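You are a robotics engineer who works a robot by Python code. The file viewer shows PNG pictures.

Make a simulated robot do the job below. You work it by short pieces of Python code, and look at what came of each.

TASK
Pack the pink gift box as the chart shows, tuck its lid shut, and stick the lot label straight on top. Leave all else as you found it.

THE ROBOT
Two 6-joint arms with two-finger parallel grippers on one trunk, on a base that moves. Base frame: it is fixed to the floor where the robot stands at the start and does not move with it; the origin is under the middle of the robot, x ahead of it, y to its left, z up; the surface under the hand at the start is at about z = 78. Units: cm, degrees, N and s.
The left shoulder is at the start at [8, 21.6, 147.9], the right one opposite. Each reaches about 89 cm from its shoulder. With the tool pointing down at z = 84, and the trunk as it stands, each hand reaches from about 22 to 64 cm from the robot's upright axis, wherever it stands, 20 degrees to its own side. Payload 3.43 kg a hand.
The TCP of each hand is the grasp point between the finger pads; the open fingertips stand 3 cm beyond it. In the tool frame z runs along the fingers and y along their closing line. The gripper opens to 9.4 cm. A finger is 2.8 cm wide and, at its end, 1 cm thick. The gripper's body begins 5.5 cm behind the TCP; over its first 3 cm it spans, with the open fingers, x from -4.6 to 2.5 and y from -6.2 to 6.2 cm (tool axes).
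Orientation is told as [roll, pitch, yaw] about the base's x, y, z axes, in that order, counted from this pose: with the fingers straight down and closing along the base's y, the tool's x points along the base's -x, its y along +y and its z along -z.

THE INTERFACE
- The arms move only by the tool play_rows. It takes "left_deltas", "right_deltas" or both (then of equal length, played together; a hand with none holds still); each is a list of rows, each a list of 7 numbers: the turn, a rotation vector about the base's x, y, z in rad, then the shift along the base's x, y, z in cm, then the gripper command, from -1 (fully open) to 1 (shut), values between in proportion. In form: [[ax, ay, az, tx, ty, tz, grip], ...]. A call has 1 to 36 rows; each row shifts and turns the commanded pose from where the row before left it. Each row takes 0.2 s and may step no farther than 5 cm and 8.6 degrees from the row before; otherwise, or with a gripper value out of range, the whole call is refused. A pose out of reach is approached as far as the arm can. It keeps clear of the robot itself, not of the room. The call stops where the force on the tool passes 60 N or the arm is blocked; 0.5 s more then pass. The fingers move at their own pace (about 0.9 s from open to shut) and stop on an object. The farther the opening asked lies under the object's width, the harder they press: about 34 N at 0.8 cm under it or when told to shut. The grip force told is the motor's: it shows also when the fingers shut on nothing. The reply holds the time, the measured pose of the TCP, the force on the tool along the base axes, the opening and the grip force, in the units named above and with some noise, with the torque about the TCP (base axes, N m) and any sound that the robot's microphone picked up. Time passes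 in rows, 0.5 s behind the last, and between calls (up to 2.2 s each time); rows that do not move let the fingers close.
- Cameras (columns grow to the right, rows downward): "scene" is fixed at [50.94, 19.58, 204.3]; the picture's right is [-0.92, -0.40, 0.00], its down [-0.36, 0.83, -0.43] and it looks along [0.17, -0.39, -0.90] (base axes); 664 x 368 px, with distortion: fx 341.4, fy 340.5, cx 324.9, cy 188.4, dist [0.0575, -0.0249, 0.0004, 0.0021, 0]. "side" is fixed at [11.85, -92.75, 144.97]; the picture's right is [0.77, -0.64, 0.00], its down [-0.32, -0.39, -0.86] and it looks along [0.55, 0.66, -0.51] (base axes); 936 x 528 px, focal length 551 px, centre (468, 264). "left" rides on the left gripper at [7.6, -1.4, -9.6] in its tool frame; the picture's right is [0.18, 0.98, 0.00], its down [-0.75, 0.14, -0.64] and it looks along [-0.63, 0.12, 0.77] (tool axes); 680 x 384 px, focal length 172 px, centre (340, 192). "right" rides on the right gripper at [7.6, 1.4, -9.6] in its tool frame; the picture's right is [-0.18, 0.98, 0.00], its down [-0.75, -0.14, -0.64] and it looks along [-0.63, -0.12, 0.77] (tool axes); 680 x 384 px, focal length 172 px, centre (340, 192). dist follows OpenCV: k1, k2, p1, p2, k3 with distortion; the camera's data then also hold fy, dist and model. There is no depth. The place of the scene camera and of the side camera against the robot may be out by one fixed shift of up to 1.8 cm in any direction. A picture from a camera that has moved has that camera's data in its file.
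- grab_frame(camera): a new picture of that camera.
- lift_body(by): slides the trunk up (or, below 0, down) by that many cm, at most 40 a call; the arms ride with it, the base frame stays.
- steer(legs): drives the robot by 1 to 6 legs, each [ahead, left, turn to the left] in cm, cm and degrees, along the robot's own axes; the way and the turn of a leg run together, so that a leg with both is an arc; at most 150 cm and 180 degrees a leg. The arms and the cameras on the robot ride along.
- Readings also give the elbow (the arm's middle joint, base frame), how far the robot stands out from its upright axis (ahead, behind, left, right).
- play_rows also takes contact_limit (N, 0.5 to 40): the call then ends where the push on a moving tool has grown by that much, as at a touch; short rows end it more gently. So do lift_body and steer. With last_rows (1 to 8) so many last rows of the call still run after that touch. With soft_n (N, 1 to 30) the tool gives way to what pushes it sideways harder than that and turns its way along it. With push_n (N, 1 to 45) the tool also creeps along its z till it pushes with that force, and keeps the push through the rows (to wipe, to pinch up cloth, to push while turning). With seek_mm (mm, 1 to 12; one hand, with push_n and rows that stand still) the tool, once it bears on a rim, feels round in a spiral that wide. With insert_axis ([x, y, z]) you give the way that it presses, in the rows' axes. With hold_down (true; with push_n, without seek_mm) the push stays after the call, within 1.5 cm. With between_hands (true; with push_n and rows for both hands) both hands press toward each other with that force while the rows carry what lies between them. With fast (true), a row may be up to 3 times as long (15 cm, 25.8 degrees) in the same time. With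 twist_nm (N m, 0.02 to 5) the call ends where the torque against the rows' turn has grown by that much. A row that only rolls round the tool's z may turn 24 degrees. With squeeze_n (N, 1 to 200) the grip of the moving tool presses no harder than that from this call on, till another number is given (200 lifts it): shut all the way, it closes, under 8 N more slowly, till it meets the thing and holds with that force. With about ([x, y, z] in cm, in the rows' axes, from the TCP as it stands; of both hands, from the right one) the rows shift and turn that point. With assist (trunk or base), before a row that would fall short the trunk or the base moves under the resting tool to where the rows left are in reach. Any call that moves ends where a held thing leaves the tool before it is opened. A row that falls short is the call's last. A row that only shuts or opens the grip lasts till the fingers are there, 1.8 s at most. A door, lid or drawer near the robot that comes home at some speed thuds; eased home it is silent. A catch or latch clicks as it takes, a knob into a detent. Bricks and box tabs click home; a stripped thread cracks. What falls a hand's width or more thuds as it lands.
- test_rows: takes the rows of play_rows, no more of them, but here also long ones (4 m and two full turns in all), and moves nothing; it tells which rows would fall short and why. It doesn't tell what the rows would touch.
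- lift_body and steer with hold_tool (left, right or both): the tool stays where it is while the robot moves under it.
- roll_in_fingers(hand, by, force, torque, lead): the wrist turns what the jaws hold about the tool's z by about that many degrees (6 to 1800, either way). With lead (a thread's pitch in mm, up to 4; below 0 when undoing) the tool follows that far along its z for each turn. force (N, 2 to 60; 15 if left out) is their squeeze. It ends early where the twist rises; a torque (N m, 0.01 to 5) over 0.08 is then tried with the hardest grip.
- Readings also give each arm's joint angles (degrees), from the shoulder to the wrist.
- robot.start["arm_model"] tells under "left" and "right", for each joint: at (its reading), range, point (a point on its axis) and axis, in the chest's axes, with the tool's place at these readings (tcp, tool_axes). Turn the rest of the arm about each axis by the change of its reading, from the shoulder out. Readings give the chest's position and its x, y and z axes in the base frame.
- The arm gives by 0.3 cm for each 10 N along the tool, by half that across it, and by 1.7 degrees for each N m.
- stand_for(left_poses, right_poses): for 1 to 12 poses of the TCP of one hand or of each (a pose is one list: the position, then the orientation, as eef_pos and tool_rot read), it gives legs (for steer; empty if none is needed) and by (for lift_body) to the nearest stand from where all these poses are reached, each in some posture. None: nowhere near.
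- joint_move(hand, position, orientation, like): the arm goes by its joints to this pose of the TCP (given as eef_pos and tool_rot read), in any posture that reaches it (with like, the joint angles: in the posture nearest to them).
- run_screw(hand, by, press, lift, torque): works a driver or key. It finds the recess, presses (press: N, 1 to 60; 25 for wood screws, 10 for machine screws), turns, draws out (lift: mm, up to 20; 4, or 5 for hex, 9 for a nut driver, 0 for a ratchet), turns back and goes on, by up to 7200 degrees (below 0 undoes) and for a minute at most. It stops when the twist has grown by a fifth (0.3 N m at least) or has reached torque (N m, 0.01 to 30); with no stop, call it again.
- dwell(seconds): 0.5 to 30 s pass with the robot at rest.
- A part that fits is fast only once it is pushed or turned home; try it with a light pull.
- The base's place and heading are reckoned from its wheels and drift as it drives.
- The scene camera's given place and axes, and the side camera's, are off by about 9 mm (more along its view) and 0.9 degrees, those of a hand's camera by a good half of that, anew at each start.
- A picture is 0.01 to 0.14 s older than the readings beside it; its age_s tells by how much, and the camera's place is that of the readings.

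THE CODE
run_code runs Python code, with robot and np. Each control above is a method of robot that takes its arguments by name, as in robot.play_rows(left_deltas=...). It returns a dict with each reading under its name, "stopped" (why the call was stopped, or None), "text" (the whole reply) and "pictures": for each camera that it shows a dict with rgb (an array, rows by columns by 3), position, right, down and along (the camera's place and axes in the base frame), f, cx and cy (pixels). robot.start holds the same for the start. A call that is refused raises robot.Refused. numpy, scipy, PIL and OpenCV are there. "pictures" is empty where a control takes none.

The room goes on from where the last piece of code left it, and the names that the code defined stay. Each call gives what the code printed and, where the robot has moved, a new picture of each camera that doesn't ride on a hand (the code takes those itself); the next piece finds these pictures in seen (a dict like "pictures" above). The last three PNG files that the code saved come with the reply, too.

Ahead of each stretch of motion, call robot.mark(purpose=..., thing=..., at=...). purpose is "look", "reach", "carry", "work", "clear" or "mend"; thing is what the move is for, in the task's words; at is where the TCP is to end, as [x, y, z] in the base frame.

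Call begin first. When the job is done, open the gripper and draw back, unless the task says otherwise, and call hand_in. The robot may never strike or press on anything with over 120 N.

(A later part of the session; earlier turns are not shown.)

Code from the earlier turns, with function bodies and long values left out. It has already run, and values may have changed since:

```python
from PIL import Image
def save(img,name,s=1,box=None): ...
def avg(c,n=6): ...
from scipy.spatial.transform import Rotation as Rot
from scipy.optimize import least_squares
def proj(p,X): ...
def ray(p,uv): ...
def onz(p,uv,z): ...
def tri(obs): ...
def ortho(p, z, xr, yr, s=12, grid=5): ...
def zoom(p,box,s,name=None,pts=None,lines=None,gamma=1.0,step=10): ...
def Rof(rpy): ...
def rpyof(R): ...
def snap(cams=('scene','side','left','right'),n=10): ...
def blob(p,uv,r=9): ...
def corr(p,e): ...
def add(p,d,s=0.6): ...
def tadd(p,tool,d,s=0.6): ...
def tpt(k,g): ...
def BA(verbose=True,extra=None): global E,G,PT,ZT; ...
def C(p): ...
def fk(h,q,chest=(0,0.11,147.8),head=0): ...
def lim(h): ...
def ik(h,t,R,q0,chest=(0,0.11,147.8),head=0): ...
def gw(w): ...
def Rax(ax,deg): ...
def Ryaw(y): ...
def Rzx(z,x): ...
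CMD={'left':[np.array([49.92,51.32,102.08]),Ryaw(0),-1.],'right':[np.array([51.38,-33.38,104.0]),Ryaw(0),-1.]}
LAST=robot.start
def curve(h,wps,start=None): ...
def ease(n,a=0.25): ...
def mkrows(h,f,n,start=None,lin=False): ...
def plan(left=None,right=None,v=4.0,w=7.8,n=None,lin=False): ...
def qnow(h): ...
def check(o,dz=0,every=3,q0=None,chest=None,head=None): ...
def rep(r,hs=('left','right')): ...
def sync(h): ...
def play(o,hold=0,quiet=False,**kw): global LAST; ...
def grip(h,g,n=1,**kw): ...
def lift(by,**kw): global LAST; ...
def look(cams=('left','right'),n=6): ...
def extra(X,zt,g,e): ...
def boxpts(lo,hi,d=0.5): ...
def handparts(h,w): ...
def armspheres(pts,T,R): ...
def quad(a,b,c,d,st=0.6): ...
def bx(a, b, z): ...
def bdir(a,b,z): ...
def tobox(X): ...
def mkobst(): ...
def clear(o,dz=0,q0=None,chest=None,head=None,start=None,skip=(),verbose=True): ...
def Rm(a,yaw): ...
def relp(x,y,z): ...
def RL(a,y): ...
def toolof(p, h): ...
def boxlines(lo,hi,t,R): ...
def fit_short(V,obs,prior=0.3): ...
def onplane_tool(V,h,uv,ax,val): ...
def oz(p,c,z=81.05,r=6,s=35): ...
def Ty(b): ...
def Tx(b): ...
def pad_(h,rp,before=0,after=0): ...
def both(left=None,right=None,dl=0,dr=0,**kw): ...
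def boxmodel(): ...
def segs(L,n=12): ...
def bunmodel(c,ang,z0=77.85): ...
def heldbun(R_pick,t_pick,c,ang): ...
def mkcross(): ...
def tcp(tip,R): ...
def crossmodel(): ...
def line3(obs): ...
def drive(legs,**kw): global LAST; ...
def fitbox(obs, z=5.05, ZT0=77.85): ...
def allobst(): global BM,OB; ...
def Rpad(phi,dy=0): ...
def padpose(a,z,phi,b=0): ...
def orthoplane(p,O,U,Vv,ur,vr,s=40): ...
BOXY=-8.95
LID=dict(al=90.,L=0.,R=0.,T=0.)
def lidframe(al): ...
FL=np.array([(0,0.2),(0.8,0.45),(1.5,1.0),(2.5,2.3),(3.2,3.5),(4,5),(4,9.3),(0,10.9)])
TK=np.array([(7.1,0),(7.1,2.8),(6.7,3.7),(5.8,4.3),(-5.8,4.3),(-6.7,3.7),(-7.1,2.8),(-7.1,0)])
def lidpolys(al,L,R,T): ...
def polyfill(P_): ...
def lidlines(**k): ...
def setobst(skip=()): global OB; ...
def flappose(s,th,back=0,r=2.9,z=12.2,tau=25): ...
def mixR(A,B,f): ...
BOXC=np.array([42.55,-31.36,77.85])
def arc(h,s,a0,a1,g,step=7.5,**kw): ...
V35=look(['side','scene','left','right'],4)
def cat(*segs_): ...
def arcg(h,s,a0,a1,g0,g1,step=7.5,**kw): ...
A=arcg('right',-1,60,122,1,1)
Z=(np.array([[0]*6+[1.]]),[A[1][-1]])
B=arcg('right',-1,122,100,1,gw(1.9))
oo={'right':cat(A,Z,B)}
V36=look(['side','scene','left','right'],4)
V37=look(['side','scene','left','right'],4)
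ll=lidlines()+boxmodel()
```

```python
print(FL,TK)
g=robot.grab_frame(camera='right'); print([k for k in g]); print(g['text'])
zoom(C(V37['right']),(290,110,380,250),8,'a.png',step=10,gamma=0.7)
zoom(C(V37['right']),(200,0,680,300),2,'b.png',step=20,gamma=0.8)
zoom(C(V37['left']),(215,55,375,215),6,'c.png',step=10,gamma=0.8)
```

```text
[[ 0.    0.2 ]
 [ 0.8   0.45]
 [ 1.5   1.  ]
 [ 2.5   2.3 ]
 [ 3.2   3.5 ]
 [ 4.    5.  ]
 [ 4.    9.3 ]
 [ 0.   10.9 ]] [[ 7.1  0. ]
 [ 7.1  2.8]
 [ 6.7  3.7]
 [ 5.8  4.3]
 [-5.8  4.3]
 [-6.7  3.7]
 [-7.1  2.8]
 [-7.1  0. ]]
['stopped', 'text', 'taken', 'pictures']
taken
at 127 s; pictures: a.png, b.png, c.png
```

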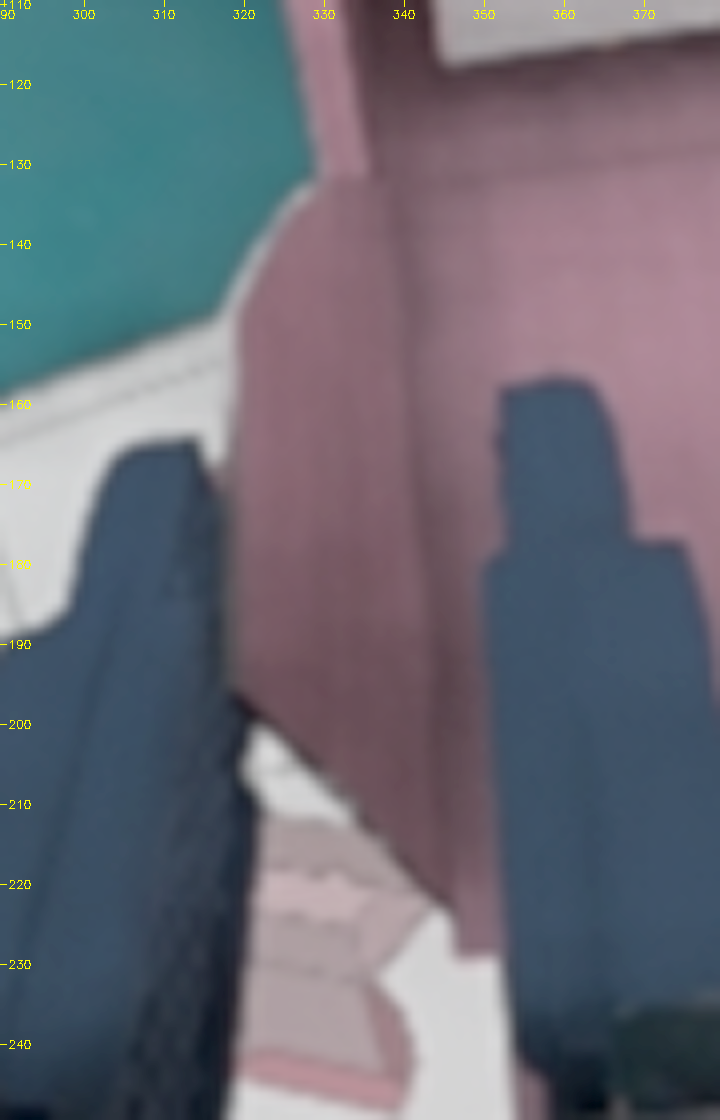

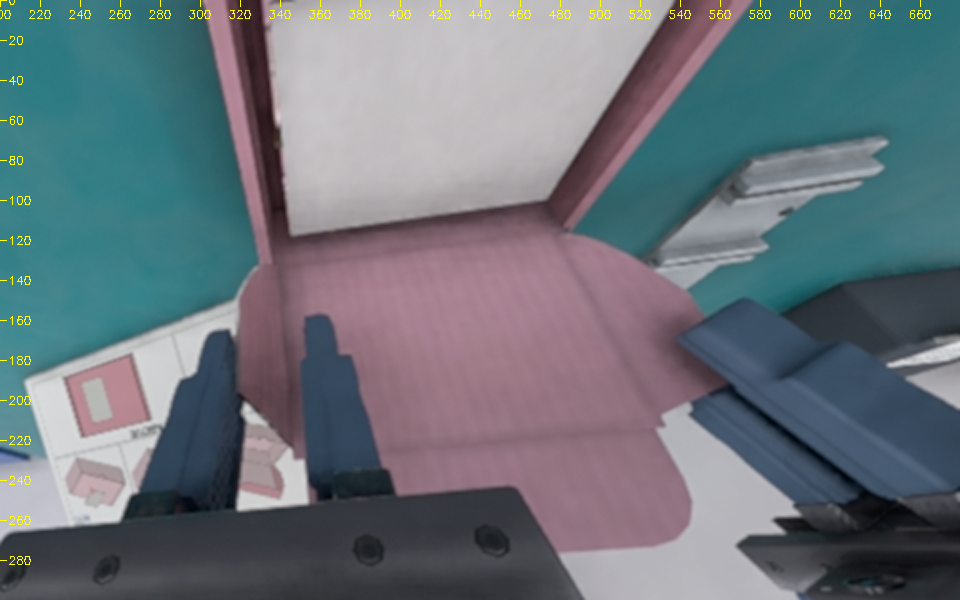

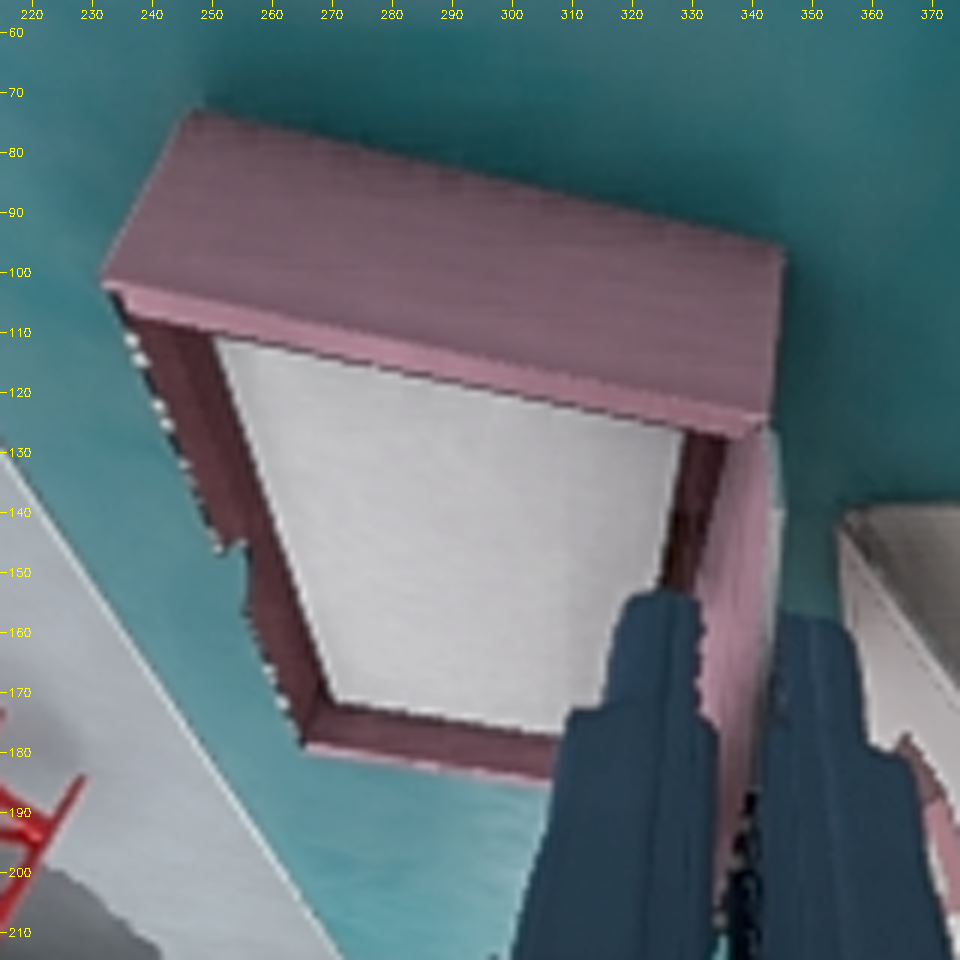

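```python
pL,pR=C(V37['left']),C(V37['right'])
x=fitbox([(pL,(-5.68,8.5,5.05),(231.5,102)),(pL,(5.68,8.5,5.05),(343,124)),(pL,(-5.68,8.5,0),(247,72.5)),(pL,(5.68,8.5,0),(345.5,95.5)),(pL,(-5.68,-8.5,5.05),(265,179.8))])
BOXC_old,BOXY_old=BOXC.copy(),BOXY
BOXC=np.array([x[0],x[1],77.85]); BOXY=x[2]
LID['R']=67.
ll=lidlines()+boxmodel()
zoom(pR,(300,80,580,290),4,'a.png',lines=ll,step=20,gamma=0.8)
zoom(pR,(300,80,580,290),4,'b.png',step=20,gamma=0.8)
```

```text
[ 43.04 -31.   -10.5 ] [ 0.5 -0.1 -0.7  1.   0.3 -0.8 -0.4 -0.8  0.2  0.8]
at 127 s; pictures: a.png, b.png
```

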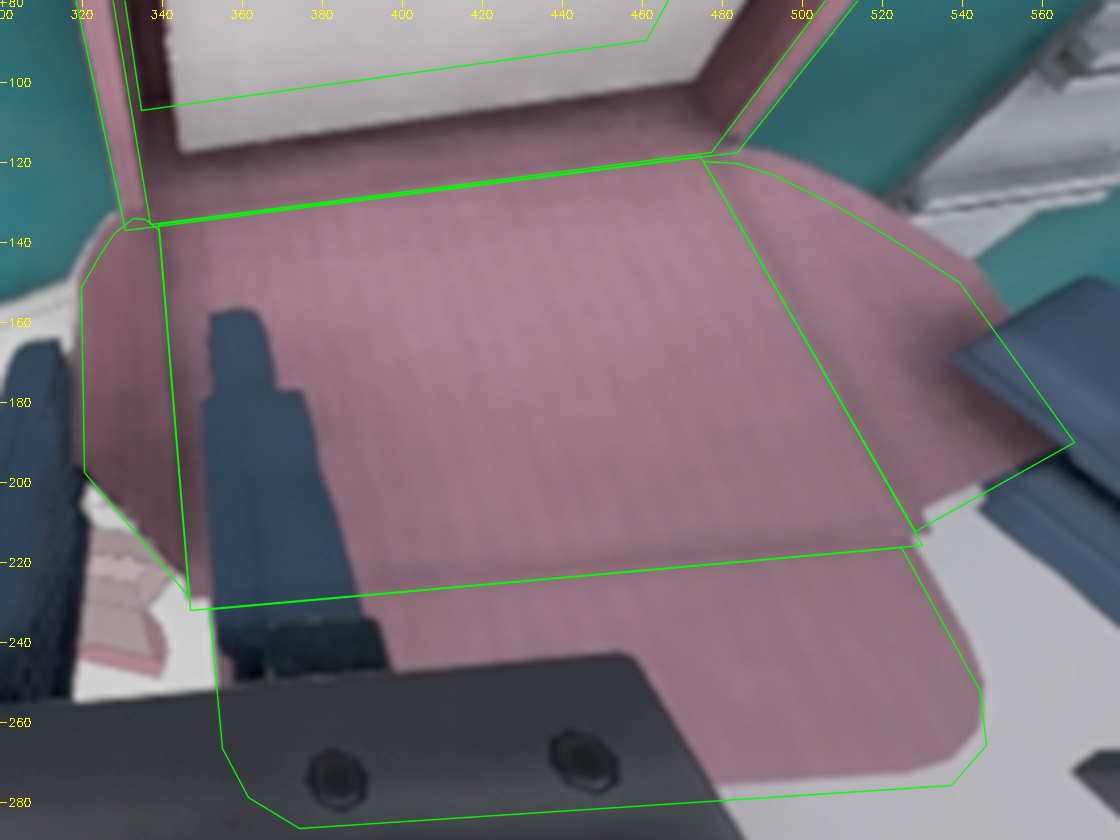

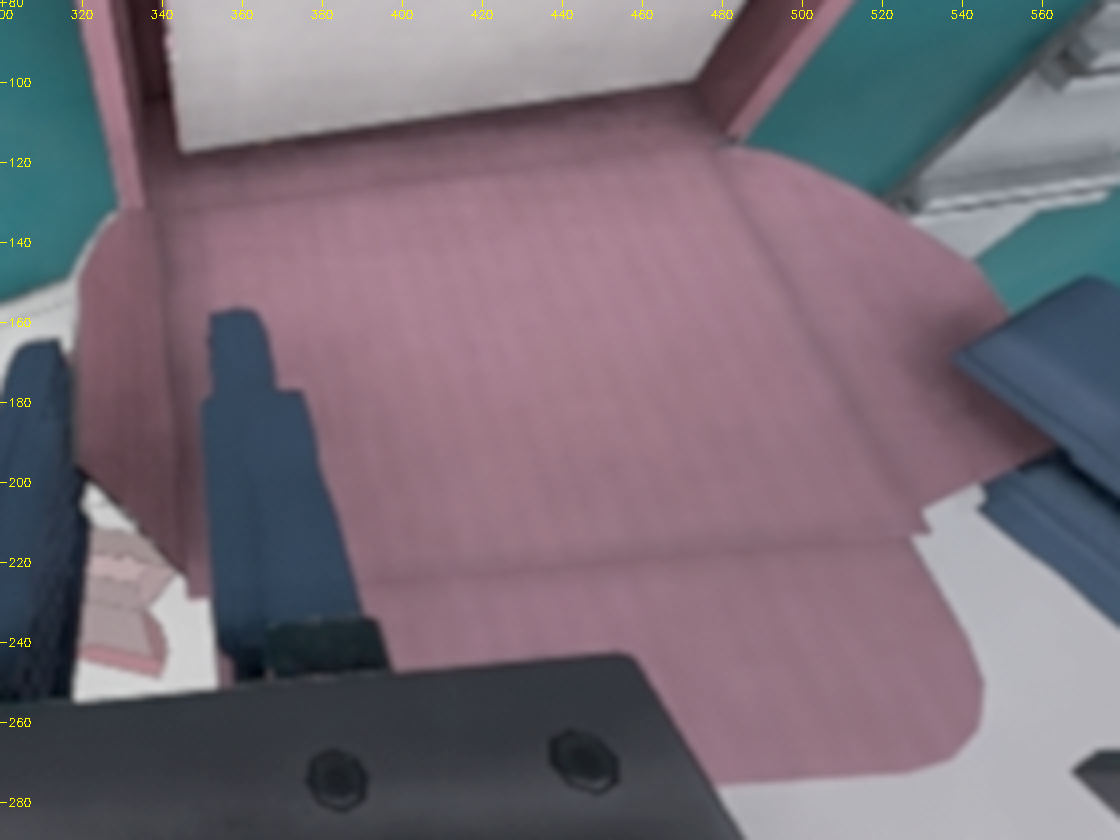

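```python
obsR=[(pR,(5.6,-7.6,5.0),(337.5,132.8)),(pR,(5.6,7.6,5.0),(480,116.5)),(pR,(5.6,-7.6,16.2),(346.4,229)),(pR,(5.6,7.6,16.2),(532,212.6))]
x2=fitbox(obsR)
def fitlid(p,obs,lines=()):
    # obs: (b,h,uv) ; unknown: x,y,yaw, half width, length
    def f(x):
        c,s=np.cos(np.radians(x[2])),np.sin(np.radians(x[2]))
        P_=lambda a,b,z:np.array([x[0]+a*c-b*s,x[1]+a*s+b*c,77.85+z])
        r_=[proj(p,P_(5.6,sb*x[3],5.0+sh*x[4]))-uv for sb,sh,uv in obs]
        for A_,B_,uv in lines:
            u0,u1=proj(p,P_(*A_)),proj(p,P_(*B_)); d=(u1-u0)/np.linalg.norm(u1-u0); r_.append([np.cross(d,uv-u0)])
        return np.concatenate(r_)
    s=least_squares(f,[BOXC[0],BOXC[1],BOXY,7.55,11.2]); print(s.x,s.fun.round(1)); return s.x
fitlid(pR,[(-1,0,(337.5,132.8)),(1,0,(480,116.5)),(-1,1,(346.4,229)),(1,1,(532,212.6))],
  [((5.6,-7.87,5.05),(-3,-7.87,5.05),(313.5,0)),((5.6,-8.5,5.05),(-3,-8.5,5.05),(302.5,0)),((5.6,8.5,5.05),(-3,8.5,5.05),(575.5,0)),((5.6,-8.5,5.05),(-3,-8.5,5.05),(329,131)),((5.6,8.5,5.05),(-3,8.5,5.05),(486,114))])
BOXC=np.array([x2[0],x2[1],77.85]); BOXY=x2[2]
im=orthoplane(pR,bx(5.6,0,5.0),bdir(0,-1,0),np.array([0,0,1.]),(-13,9),(-2,17),s=45)
Image.fromarray((255*(im/255.)**0.8).astype(np.uint8)).save('a.png')
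```

```text
[ 42.71 -30.79 -11.8 ] [ 0.6 -0.8 -3.   0.1 -0.3  1.8  2.3  2.3]
[ 42.76 -30.93 -10.78   7.62  10.98] [ 0.4  0.7 -2.8 -0.4 -1.  -0.2  1.3 -0.5  0.4  0.4 -1.9 -0.5 -0.8]
at 127 s; pictures: a.png
```

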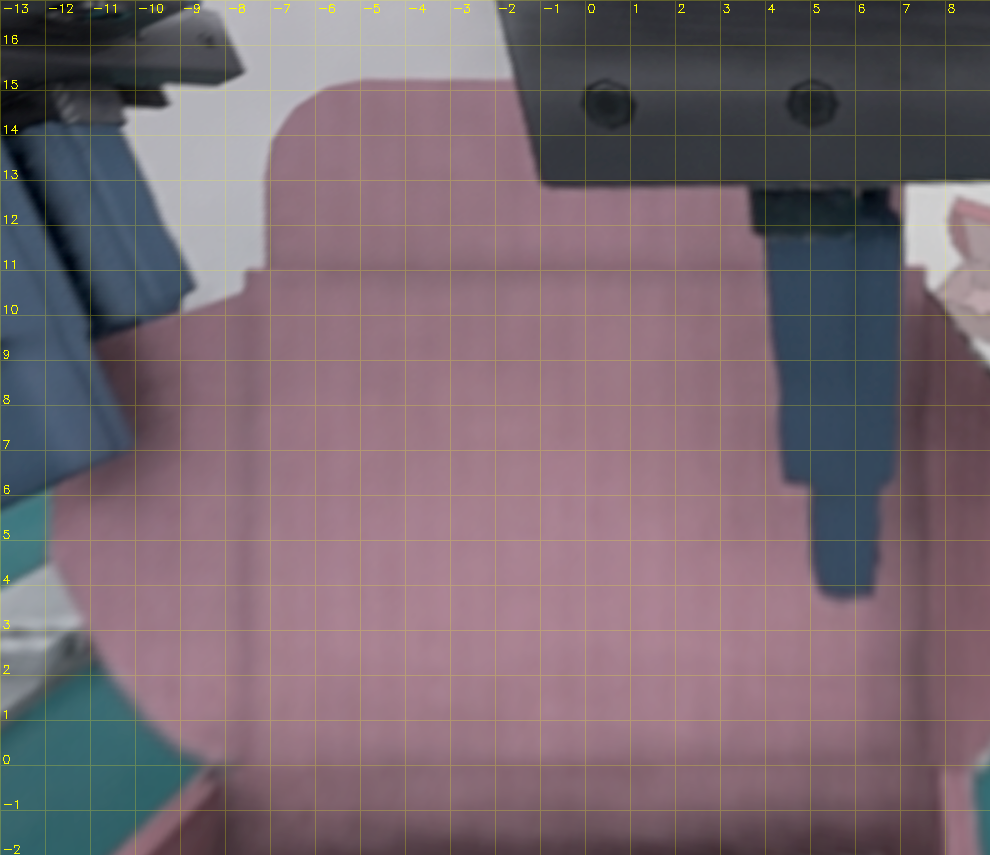

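```python
BOXC=np.array([42.9,-30.96,77.85]); BOXY=-10.6
HA,HZ,HB,LL,TL=5.6,5.0,7.6,11.1,4.25
FL=np.array([[0,0.05],[1.0,0.2],[1.6,0.6],[2.4,1.4],[3.0,2.2],[3.5,3.3],[4,4.4],[4,9.25],[0,10.5]])
TK=np.array([[7.1,0],[7.1,2.4],[6.9,3.2],[6.2,3.95],[5.1,4.25],[-5.1,4.25],[-6.2,3.95],[-6.9,3.2],[-7.1,2.4],[-7.1,0]])
def lidframe(al):
    u=bdir(-np.cos(np.radians(al)),0,np.sin(np.radians(al))); n=bdir(-np.sin(np.radians(al)),0,-np.cos(np.radians(al)))
    return bx(HA,0,HZ),u,n,bdir(0,1,0)
def lidpolys(al,L,R,T):
    H,u,n,w=lidframe(al); P_={'panel':[H+HB*w,H+HB*w+LL*u,H-HB*w+LL*u,H-HB*w]}
    for s,th,k in((1,L,'L'),(-1,R,'R')):
        d=s*w*np.cos(np.radians(th))+n*np.sin(np.radians(th)); P_[k]=[H+s*HB*w+r*d+h*u for r,h in FL]
    d=u*np.cos(np.radians(T))+n*np.sin(np.radians(T)); P_['T']=[H+LL*u+b*w+r*d for b,r in TK]
    return P_
def fpose(s,th,al=90,h0=7.2,r0=2.9,tau=25,back=0,dz=0):
    H,u,n,w=lidframe(al); d=s*w*np.cos(np.radians(th))+n*np.sin(np.radians(th)); c,sn=np.cos(np.radians(tau)),np.sin(np.radians(tau))
    R=Rzx(-d*sn-u*c,d*c-u*sn); return H+s*HB*w+h0*u+r0*d-R[:,2]*(3+back)+[0,0,dz],R
RP=dict(h0=5.6,r0=3.3,tau=38)
def path(fs,v=4.0,w=7.5,n=None,start=None,lin=False):
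    # fs: {hand: f(x)->(pos,R,g)}
    for m in ([n] if n else range(2,90)):
        o_={h:mkrows(h,f,m,start=(start or CMD)[h],lin=lin) for h,f in fs.items()}
        if all(np.linalg.norm(r[:,3:6],axis=1).max()<=v and np.degrees(np.linalg.norm(r[:,:3],axis=1).max())<=w for r,_ in o_.values()): break
    return o_
def endof(o_,st_=None):
    st_=dict(st_ or CMD)
    for h in o_: st_[h]=list(o_[h][1][-1])
    return st_
LID.update(al=90.,L=2.,R=80.,T=0.); setobst()
oA=plan(right=[(*fpose(-1,92,**RP),gw(1.0))],left=[(*fpose(1,4),gw(0.55))],n=5)
qA=clear(oA,skip=('lidL','lidR')); sA=endof(oA); sA['right'][2]=1.0
oB=path({'left':lambda x:(*fpose(1,4+92*x),gw(0.55))},start=sA)
qB=clear(oB,q0=qA,start=sA,skip=('lidL','lidR')); sB=endof(oB,sA)
oC=path({'left':lambda x:(*fpose(1,96,90-35*x,dz=0.15*x),gw(0.55)),'right':lambda x:(*fpose(-1,92,90-35*x,dz=0.15*x,**RP),1.0)},start=sB,w=4.5)
qC=clear(oC,q0=qB,start=sB,skip=('lidL','lidR','lidpanel','lidT')); sC=endof(oC,sB)
def hold_rows(h,st_,n): return np.array([[0]*6+[st_[h][2]]]*n,float)
def test(os_,st_=None):
    st_=dict(st_ or CMD); A_={h:[] for h in CMD}
    for o_ in os_:
        n=len(next(iter(o_.values()))[0])
        for h in CMD: A_[h].append(o_[h][0] if h in o_ else hold_rows(h,st_,n))
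        st_=endof(o_,st_)
    A_={h:np.vstack(v) for h,v in A_.items()}; N=len(A_['left']); k=int(np.ceil(N/36)); out={}
    for h,rows in A_.items():
        L_=[]
        for i in range(0,N,k):
            ch=rows[i:i+k]; Rm=Rot.identity()
            for r_ in ch: Rm=Rot.from_rotvec(r_[:3])*Rm
            L_.append([*Rm.as_rotvec(),*ch[:,3:6].sum(0),ch[-1,6]])
        out[h+'_deltas']=[[float(x) for x in r_] for r_ in L_]
    print('merge',k,robot.test_rows(**out)['text'])
test([oA,oB,oC])
print(sC)
```

```text
5 rows {'left/-dq': (-0.5, 1), 'left/fing/lidpanel': (2.4, 0), 'left/fing/lidT': (2.8, 0), 'left/body/lidT': (3.7, 0), 'right/-dq': (-4.8, 1), 'right/fing/walls': (4.7, 4), 'right/fing/lidpanel': (2.4, 0), 'right/fing/lidT': (3.0, 0), 'right/body/lidT': (3.2, 0)} {'left': [-16.0, 22.0, 77.0, 25.0, -94.0, -77.0], 'right': [-12.0, -15.0, 113.0, -16.0, -64.0, 26.0]}
16 rows {'left/-dq': (-9.4, 11), 'left/fing/lidpanel': (2.2, 15), 'left/fing/lidT': (2.6, 14), 'left/body/lidT': (2.6, 15), 'right/-dq': (-0.0, 0), 'Lbody/Rbody': (4.4, 15)} {'left': [-38.0, 10.0, 94.0, -14.0, -83.0, 33.0]}
10 rows {'left/-dq': (-7.2, 7), 'left/fing/walls': (3.1, 9), 'right/-dq': (-14.5, 7), 'right/fing/walls': (1.5, 9), 'right/body/walls': (4.5, 9), 'right/body/table': (1.4, 9), 'Lbody/Rbody': (4.4, 9)} {'left': [-50.0, -8.0, 93.0, -53.0, -48.0, 71.0], 'right': [-25.0, -24.0, 93.0, -90.0, -35.0, 104.0]}
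merge 1 every row is in reach
{'left': [array([ 40.79, -23.28,  88.75]), array([[-0.5 ,  0.1 ,  0.86],
       [-0.  ,  0.99, -0.12],
       [-0.86, -0.06, -0.5 ]]), 0.8829787234042553], 'right': [array([ 38.41, -37.67,  86.57]), array([[-0.28,  0.21,  0.94],
       [ 0.08,  0.98, -0.2 ],
       [-0.96,  0.02, -0.29]]), 1.0]}
at 127 s; pictures: scene, side
```

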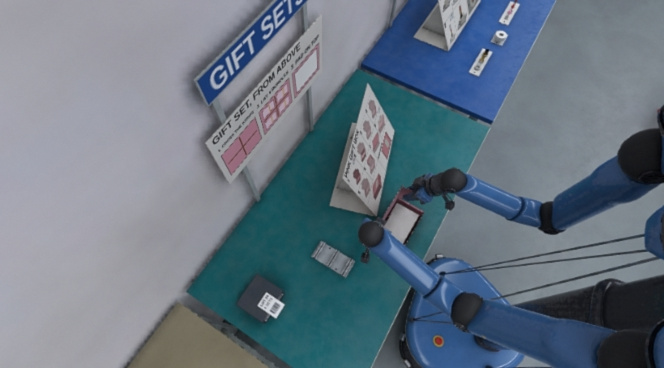

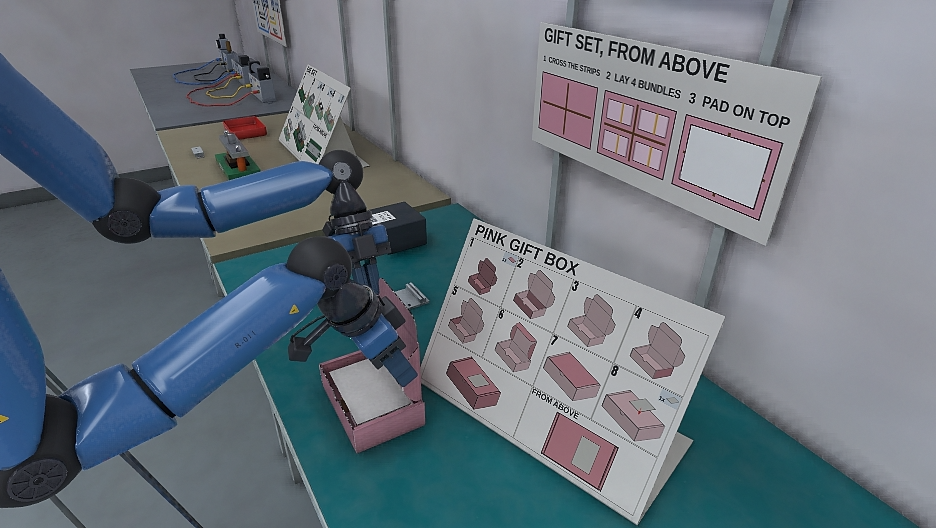

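```python
robot.mark(purpose="reach",thing="right side flap of the lid",at=[float(x) for x in sA['right'][0]])
r=play(oA)
r=grip('right',1.0)
robot.mark(purpose="work",thing="left side flap of the lid",at=[float(x) for x in sB['left'][0]])
r=play(oB); rep(LAST,['right'])
LID.update(L=93.,R=92.)
V38=look(['side','scene','left','right'],4)
ll=lidlines()+boxmodel()
zoom(C(V38['right']),(280,0,600,280),3,'b.png',lines=ll,step=20,gamma=0.8)
zoom(C(V38['left']),(80,0,400,280),3,'c.png',lines=ll,step=20,gamma=0.8)
zoom(V38['side'],(290,280,480,465),5,'a.png')
```

```text
t 129.0 stopped None chest [-3.95, -19.02, 142.02] base [-4.03, -18.72, -0.8]
left [50.32, -20.36, 92.73] [0.0, -25.0, -96.4] dpos [ 0.04  0.02 -0.04] drot [-0.   0.   0.2] F [-0.8, -1.0, 0.0] T [0.03, 0.05, 0.02] w 0.82 0.0 q [-16.1, 22.2, 0.0, 77.1, 24.6, -94.1, -76.6]
right [41.98, -38.27, 90.77] [-0.2, -37.9, -12.4] dpos [-0.    0.07 -0.04] drot [-0.13  0.13  0.08] F [0.0, -0.8, 0.3] T [-0.01, 0.01, -0.02] w 1.01 0.6 q [-12.0, -14.4, 0.0, 113.0, -16.1, -64.0, 26.4]
["left joints allow a turn about the tool's z of: [90.0, -240.0]", "right joints allow a turn about the tool's z of: [140.0, -190.0]"]
t 130.1 stopped None chest [-3.97, -19.02, 142.02] base [-4.03, -18.72, -0.8]
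right [41.9, -38.27, 90.91] [-0.1, -38.1, -12.5] dpos [-0.08  0.07  0.1 ] drot [-0.1  -0.08  0.04] F [0.4, -0.6, 0.3] T [-0.01, -0.06, -0.02] w 0.56 14.5 q [-11.9, -14.6, 0.0, 113.0, -16.1, -63.8, 26.3]
["right joints allow a turn about the tool's z of: [140.0, -190.0]"]
t 133.8 stopped None chest [-3.99, -18.99, 142.02] base [-4.03, -18.72, -0.8]
left [45.62, -24.12, 92.76] [0.4, -25.0, -4.9] dpos [-0.03  0.07 -0.01] drot [ 0.36 -0.03 -0.13] F [0.8, 2.1, 0.1] T [0.02, 0.01, 0.05] w 0.57 1.1 q [-37.8, 10.3, 0.0, 94.1, -14.1, -83.6, 32.8]
["left joints allow a turn about the tool's z of: [200.0, -140.0]"]
t 133.8 stopped None chest [-3.99, -18.99, 142.02] base [-4.03, -18.72, -0.8]
right [41.91, -38.14, 90.92] [-0.1, -38.1, -12.5] dpos [-0.07  0.2   0.11] drot [-0.1  -0.08  0.04] F [-0.1, 0.1, -0.1] T [0.0, 0.01, 0.03] w 0.56 13.8 q [-12.1, -14.5, 0.0, 113.1, -16.2, -64.0, 26.5]
["left joints allow a turn about the tool's z of: [200.0, -140.0]"]
at 134 s; pictures: scene, side, b.png, c.png, a.png
```

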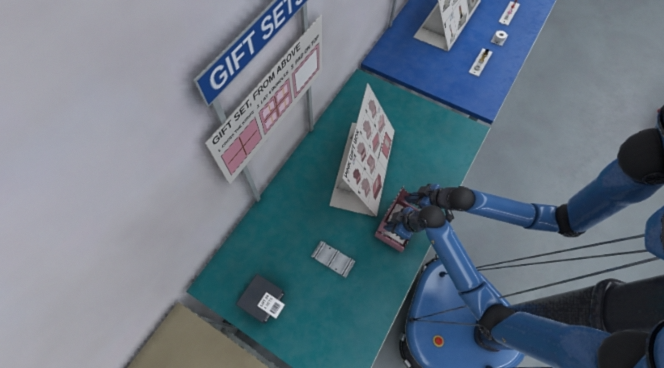

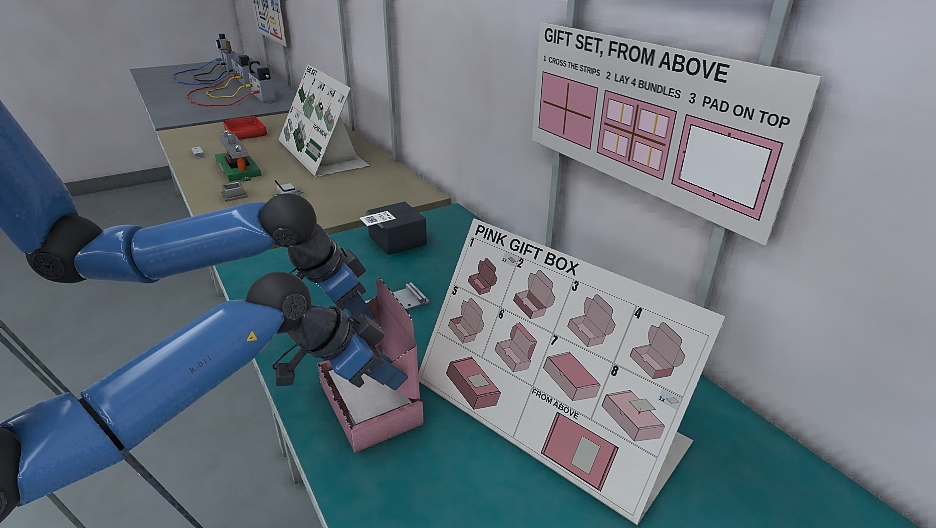

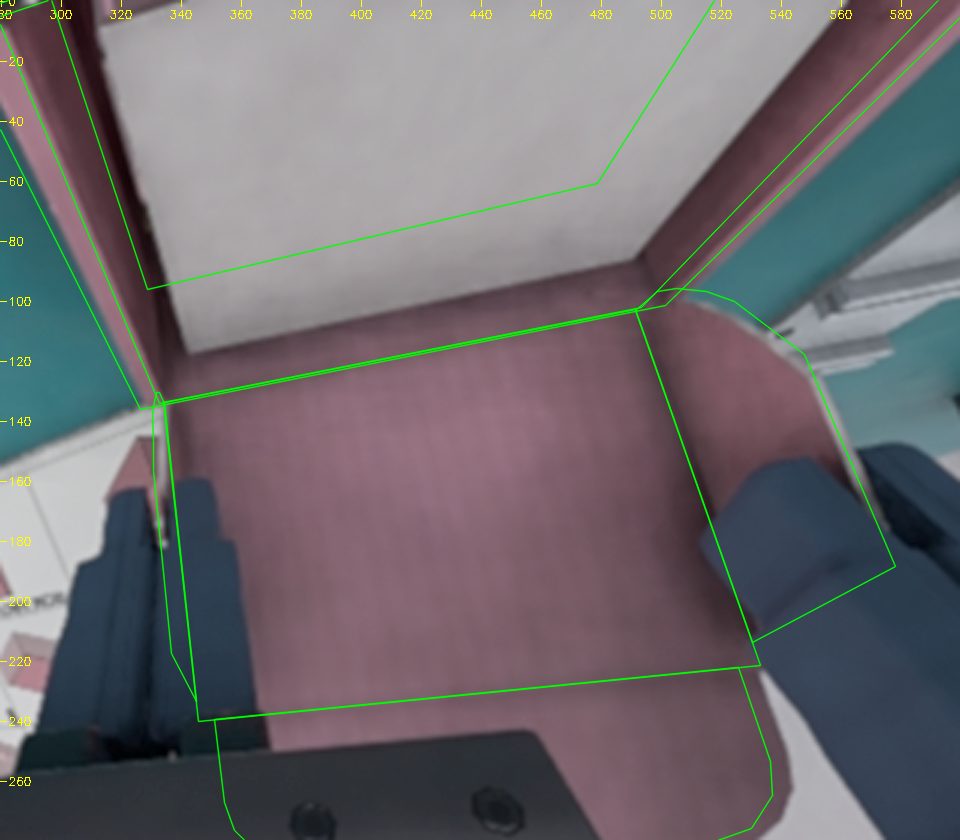

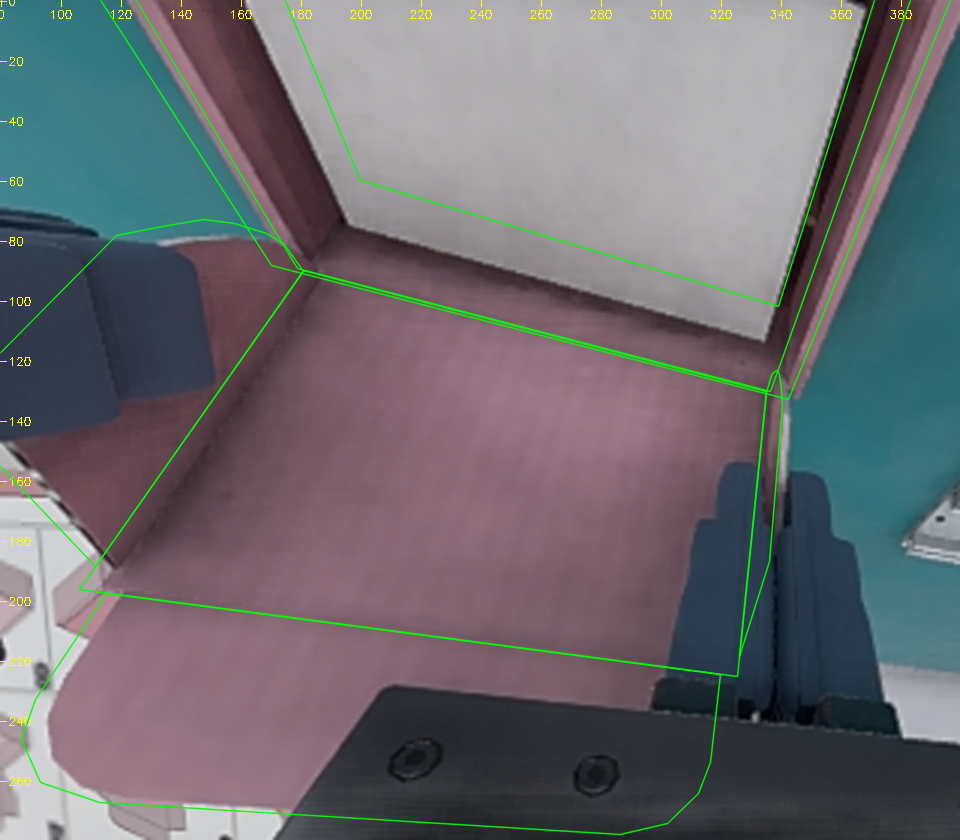

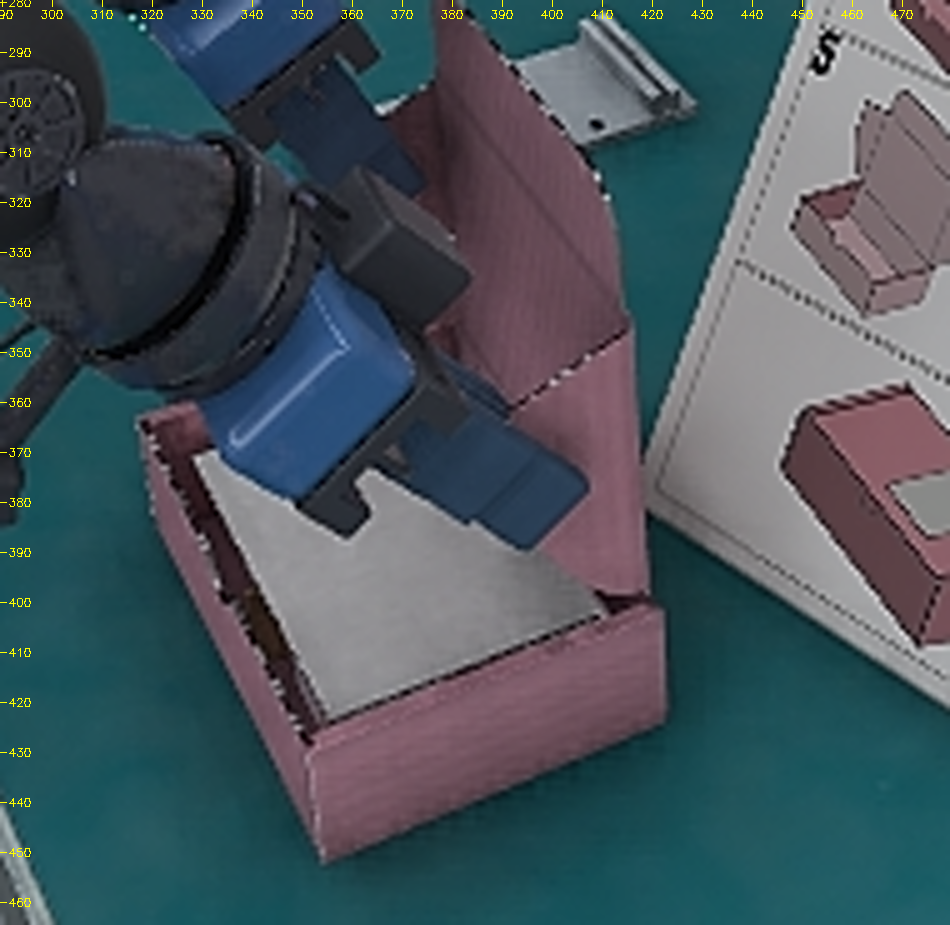

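```python
pL,pR=C(V38['left']),C(V38['right'])
a_=zoom(pR,(305,105,375,255),7,step=10,gamma=0.65); b_=zoom(pL,(305,105,375,255),7,step=10,gamma=0.65)
Image.fromarray(np.hstack([a_,b_])).save('a.png')
zoom(pR,(260,0,680,300),3,'b.png',step=20,gamma=0.7)
zoom(pL,(40,0,440,300),3,'c.png',step=20,gamma=0.7)
```

```text
at 134 s; pictures: a.png, b.png, c.png
```

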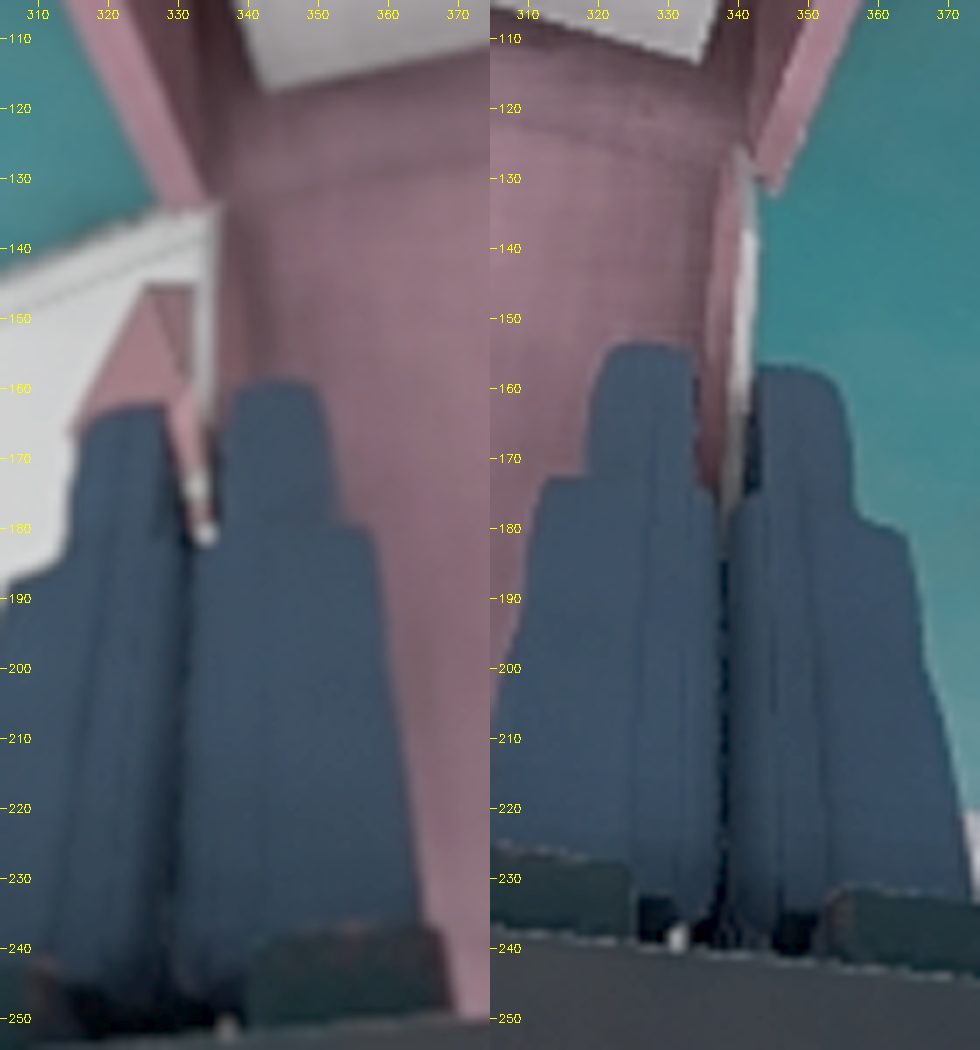

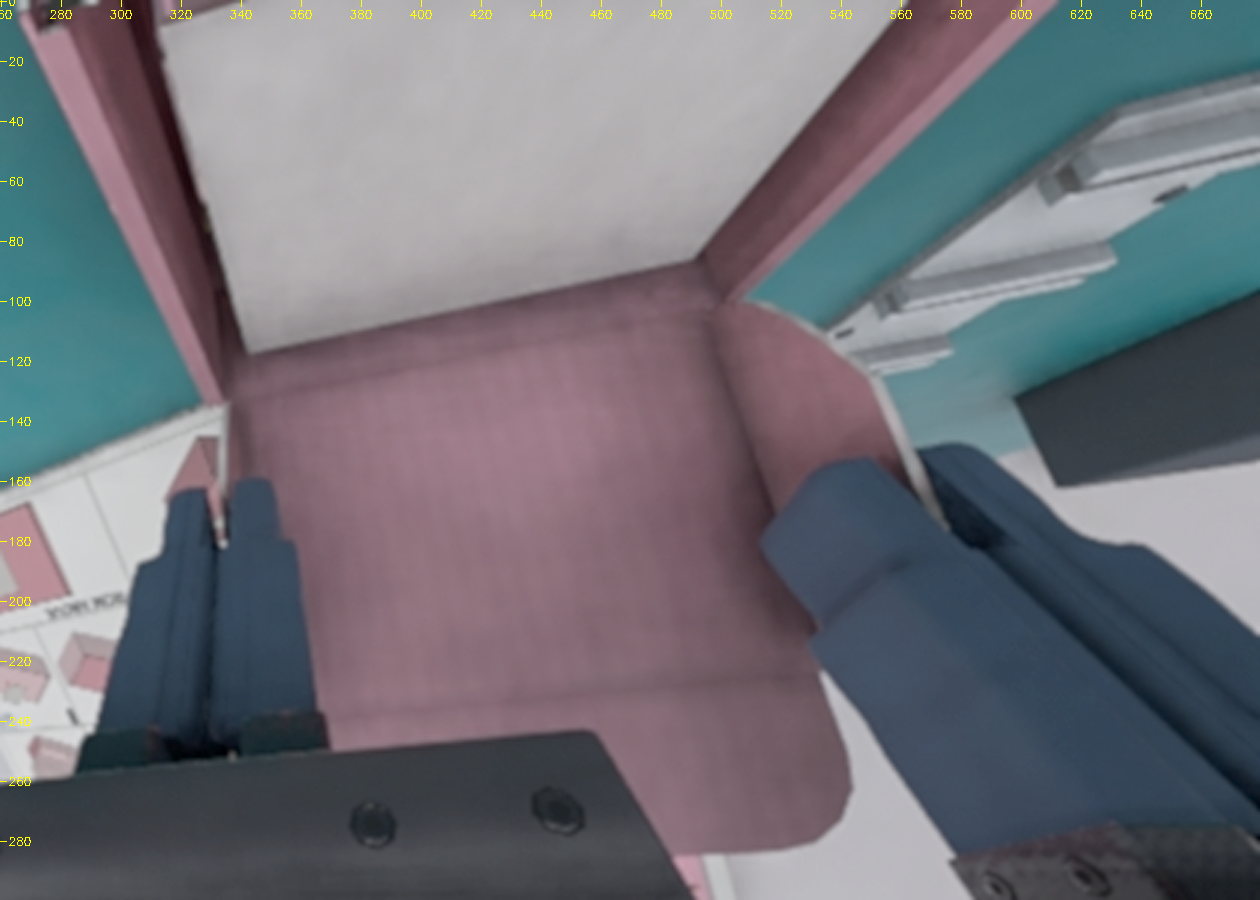

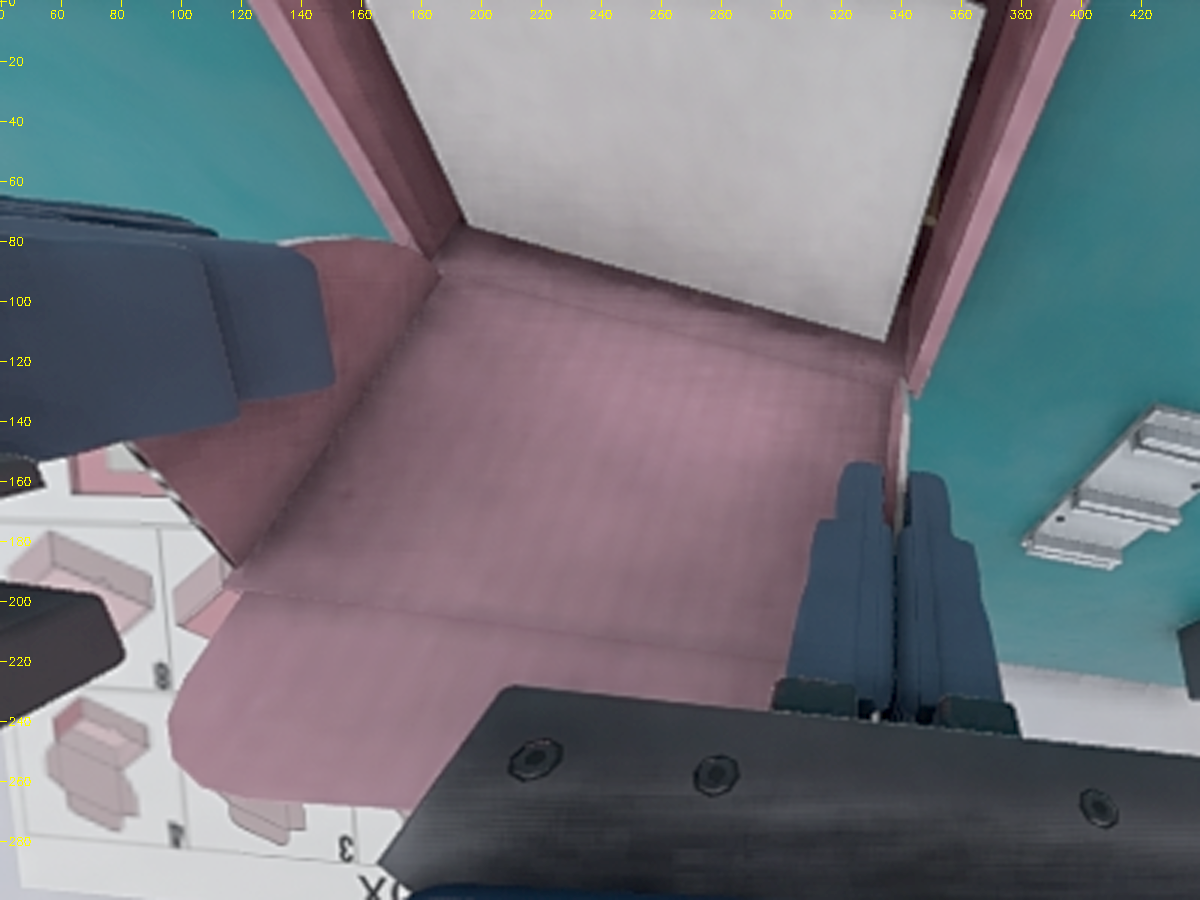

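```python
def fitl(items,x0=None,free_al=True,al0=90,verbose=True):
    # items: (pic, kind, params, uv); kinds: 'box' line A,B in box coords; 'lid' line in (b,h) coords; 'bp' box point; 'lp' lid point
    def f(x):
        c,s=np.cos(np.radians(x[2])),np.sin(np.radians(x[2])); al=np.radians(x[3])
        P_=lambda a,b,z:np.array([x[0]+a*c-b*s,x[1]+a*s+b*c,77.85+z]); Q_=lambda b,h:P_(HA-h*np.cos(al),b,HZ+h*np.sin(al))
        r_=[[0 if free_al else 50*(x[3]-al0)]]
        for p,k,A_,uv in items:
            F_=P_ if k in('box','bp') else Q_
            if k in('bp','lp'): r_.append(proj(p,F_(*A_))-uv)
            else:
                u0,u1=proj(p,F_(*A_[0])),proj(p,F_(*A_[1])); d=(u1-u0)/np.linalg.norm(u1-u0); e=np.array(uv)-u0; r_.append([d[0]*e[1]-d[1]*e[0]])
        return np.concatenate(r_)
    s=least_squares(f,[BOXC[0],BOXC[1],BOXY,al0] if x0 is None else x0)
    if verbose: print(s.x,s.fun.round(1))
    return s.x
WL=lambda b:((5.6,b,5.05),(-3,b,5.05)); HL=lambda h:((-7,h),(7,h))
iR=[(pR,'lid',HL(0),(340,132.5)),(pR,'lid',HL(0),(497,102.5)),(pR,'box',WL(-8.5),(327,133)),(pR,'box',WL(-8.5),(267,7)),(pR,'box',WL(-7.87),(334,131)),(pR,'box',WL(-7.87),(281,10)),
    (pR,'box',WL(8.5),(510,99)),(pR,'box',WL(8.5),(612,0)),(pR,'box',WL(7.87),(600,0)),(pR,'lid',HL(LL),(370,238)),(pR,'lid',HL(LL),(532,223.5)),(pR,'lid',HL(LL+TL),(505,284))]
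iL=[(pL,'lid',HL(0),(187,91)),(pL,'lid',HL(0),(337,128.5)),(pL,'box',WL(8.5),(345.5,132.5)),(pL,'box',WL(8.5),(403,0)),(pL,'box',WL(7.87),(391,0)),(pL,'box',WL(-8.5),(172,80)),(pL,'box',WL(-8.5),(125,0)),
    (pL,'box',WL(-7.87),(183,86)),(pL,'box',WL(-7.87),(132,0)),(pL,'lp',(-7.6,LL),(114.5,195.5)),(pL,'lid',HL(LL),(300,220)),(pL,'lid',HL(LL+TL),(175,269))]
for it in (iR,iL,iR+iL):
    fitl(it); fitl(it,free_al=False)
for h in CMD: print(h,tobox(np.array(LAST[h+'_eef_pos'])),tobox(CMD[h][0]))
```

```text
[ 43.05 -30.69  -9.73  87.55] [ 0.  -1.1  1.2 -1.3  0.3  0.1 -1.4  1.6  1.4  0.6  0.4  1.9 -0. ]
[ 42.91 -30.66  -9.67  90.  ] [-0.1 -0.4  2.1 -1.4  0.4 -0.  -1.4  1.6  1.3  0.6  0.5  2.   2.1]
[ 42.83 -30.4   -9.22  88.37] [ 0.  -0.5  0.4 -2.8 -0.7 -1.4  0.1  3.1  0.6  0.8 -0.2  0.6  0.1 -2.2]
[ 42.7  -30.4   -9.59  90.  ] [-0.1  1.   0.9 -2.3 -0.9 -1.6  0.6  3.3  1.1  1.   0.5  1.2 -0.6 -2.1]
[ 42.92 -30.53  -9.18  88.46] [ 0.  -0.7  2.6 -3.  -1.2 -1.6 -3.1  0.4 -0.  -0.8  0.4  1.8  0.1 -1.4 -0.3 -1.8  1.3  0.6  1.1  4.6  1.6  2.4 -0.6  1.  -0.3 -2.1]
[ 42.78 -30.53  -9.44  90.  ] [-0.1  0.2  3.2 -2.6 -1.4 -1.2 -3.2  0.7  0.1 -0.7  0.4  1.9  1.3 -0.   0.4 -1.5  1.2  0.6  1.5  4.8  2.   2.5  0.4  1.7 -0.9 -2. ]
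left [ 1.42  7.22 14.91] [ 1.45  7.16 14.92]
right [ 0.35 -7.24 13.07] [ 0.46 -7.42 12.96]
at 134 s; pictures: none, as the robot has not moved
```

```python
robot.mark(purpose="work",thing="lid, side flaps into the box",at=[float(x) for x in sC['right'][0]])
r=grip('right',1.0,squeeze_n=200)
if r['right_grip_force']>25:
    r=play(oC,contact_limit=12)
LID.update(al=55.)
V39=look(['side','scene','left','right'],4)
ll=lidlines()+boxmodel()
zoom(C(V39['right']),(260,0,680,300),3,'b.png',lines=ll,step=20,gamma=0.7)
zoom(C(V39['left']),(40,0,440,300),3,'c.png',lines=ll,step=20,gamma=0.7)
zoom(V39['side'],(290,280,480,465),5,'a.png')
```

```text
t 134.3 stopped None chest [-3.99, -19.0, 142.02] base [-4.03, -18.72, -0.8]
right [41.91, -38.15, 90.93] [-0.1, -38.1, -12.6] dpos [-0.07  0.19  0.12] drot [-0.1  -0.08 -0.06] F [-0.2, -1.0, 0.8] T [0.03, 0.0, 0.02] w 0.51 34.4 q [-12.1, -14.5, 0.0, 113.1, -16.2, -64.0, 26.6]
["right joints allow a turn about the tool's z of: [140.0, -190.0]"]
t 137.7 stopped None chest [-4.01, -18.99, 142.02] base [-4.04, -18.72, -0.8]
left [40.8, -23.33, 88.64] [-6.6, -59.5, 0.0] dpos [ 0.01 -0.05 -0.11] drot [ 0.11  0.18 -0.03] F [-0.4, 0.7, 0.2] T [0.0, 0.0, 0.01] w 0.53 0.4 q [-50.3, -7.8, 0.0, 92.6, -53.3, -47.9, 71.2]
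right [38.47, -37.52, 86.61] [3.8, -73.2, -15.9] dpos [0.06 0.15 0.04] drot [-0.1  -0.24 -0.03] F [-1.2, 0.4, 1.1] T [0.0, 0.02, 0.02] w 0.51 33.6 q [-25.5, -23.9, 0.0, 93.2, -90.0, -34.7, 103.3]
["left joints allow a turn about the tool's z of: [240.0, -100.0]", "right joints allow a turn about the tool's z of: [70.0, -270.0]"]
at 138 s; pictures: scene, side, b.png, c.png, a.png
```

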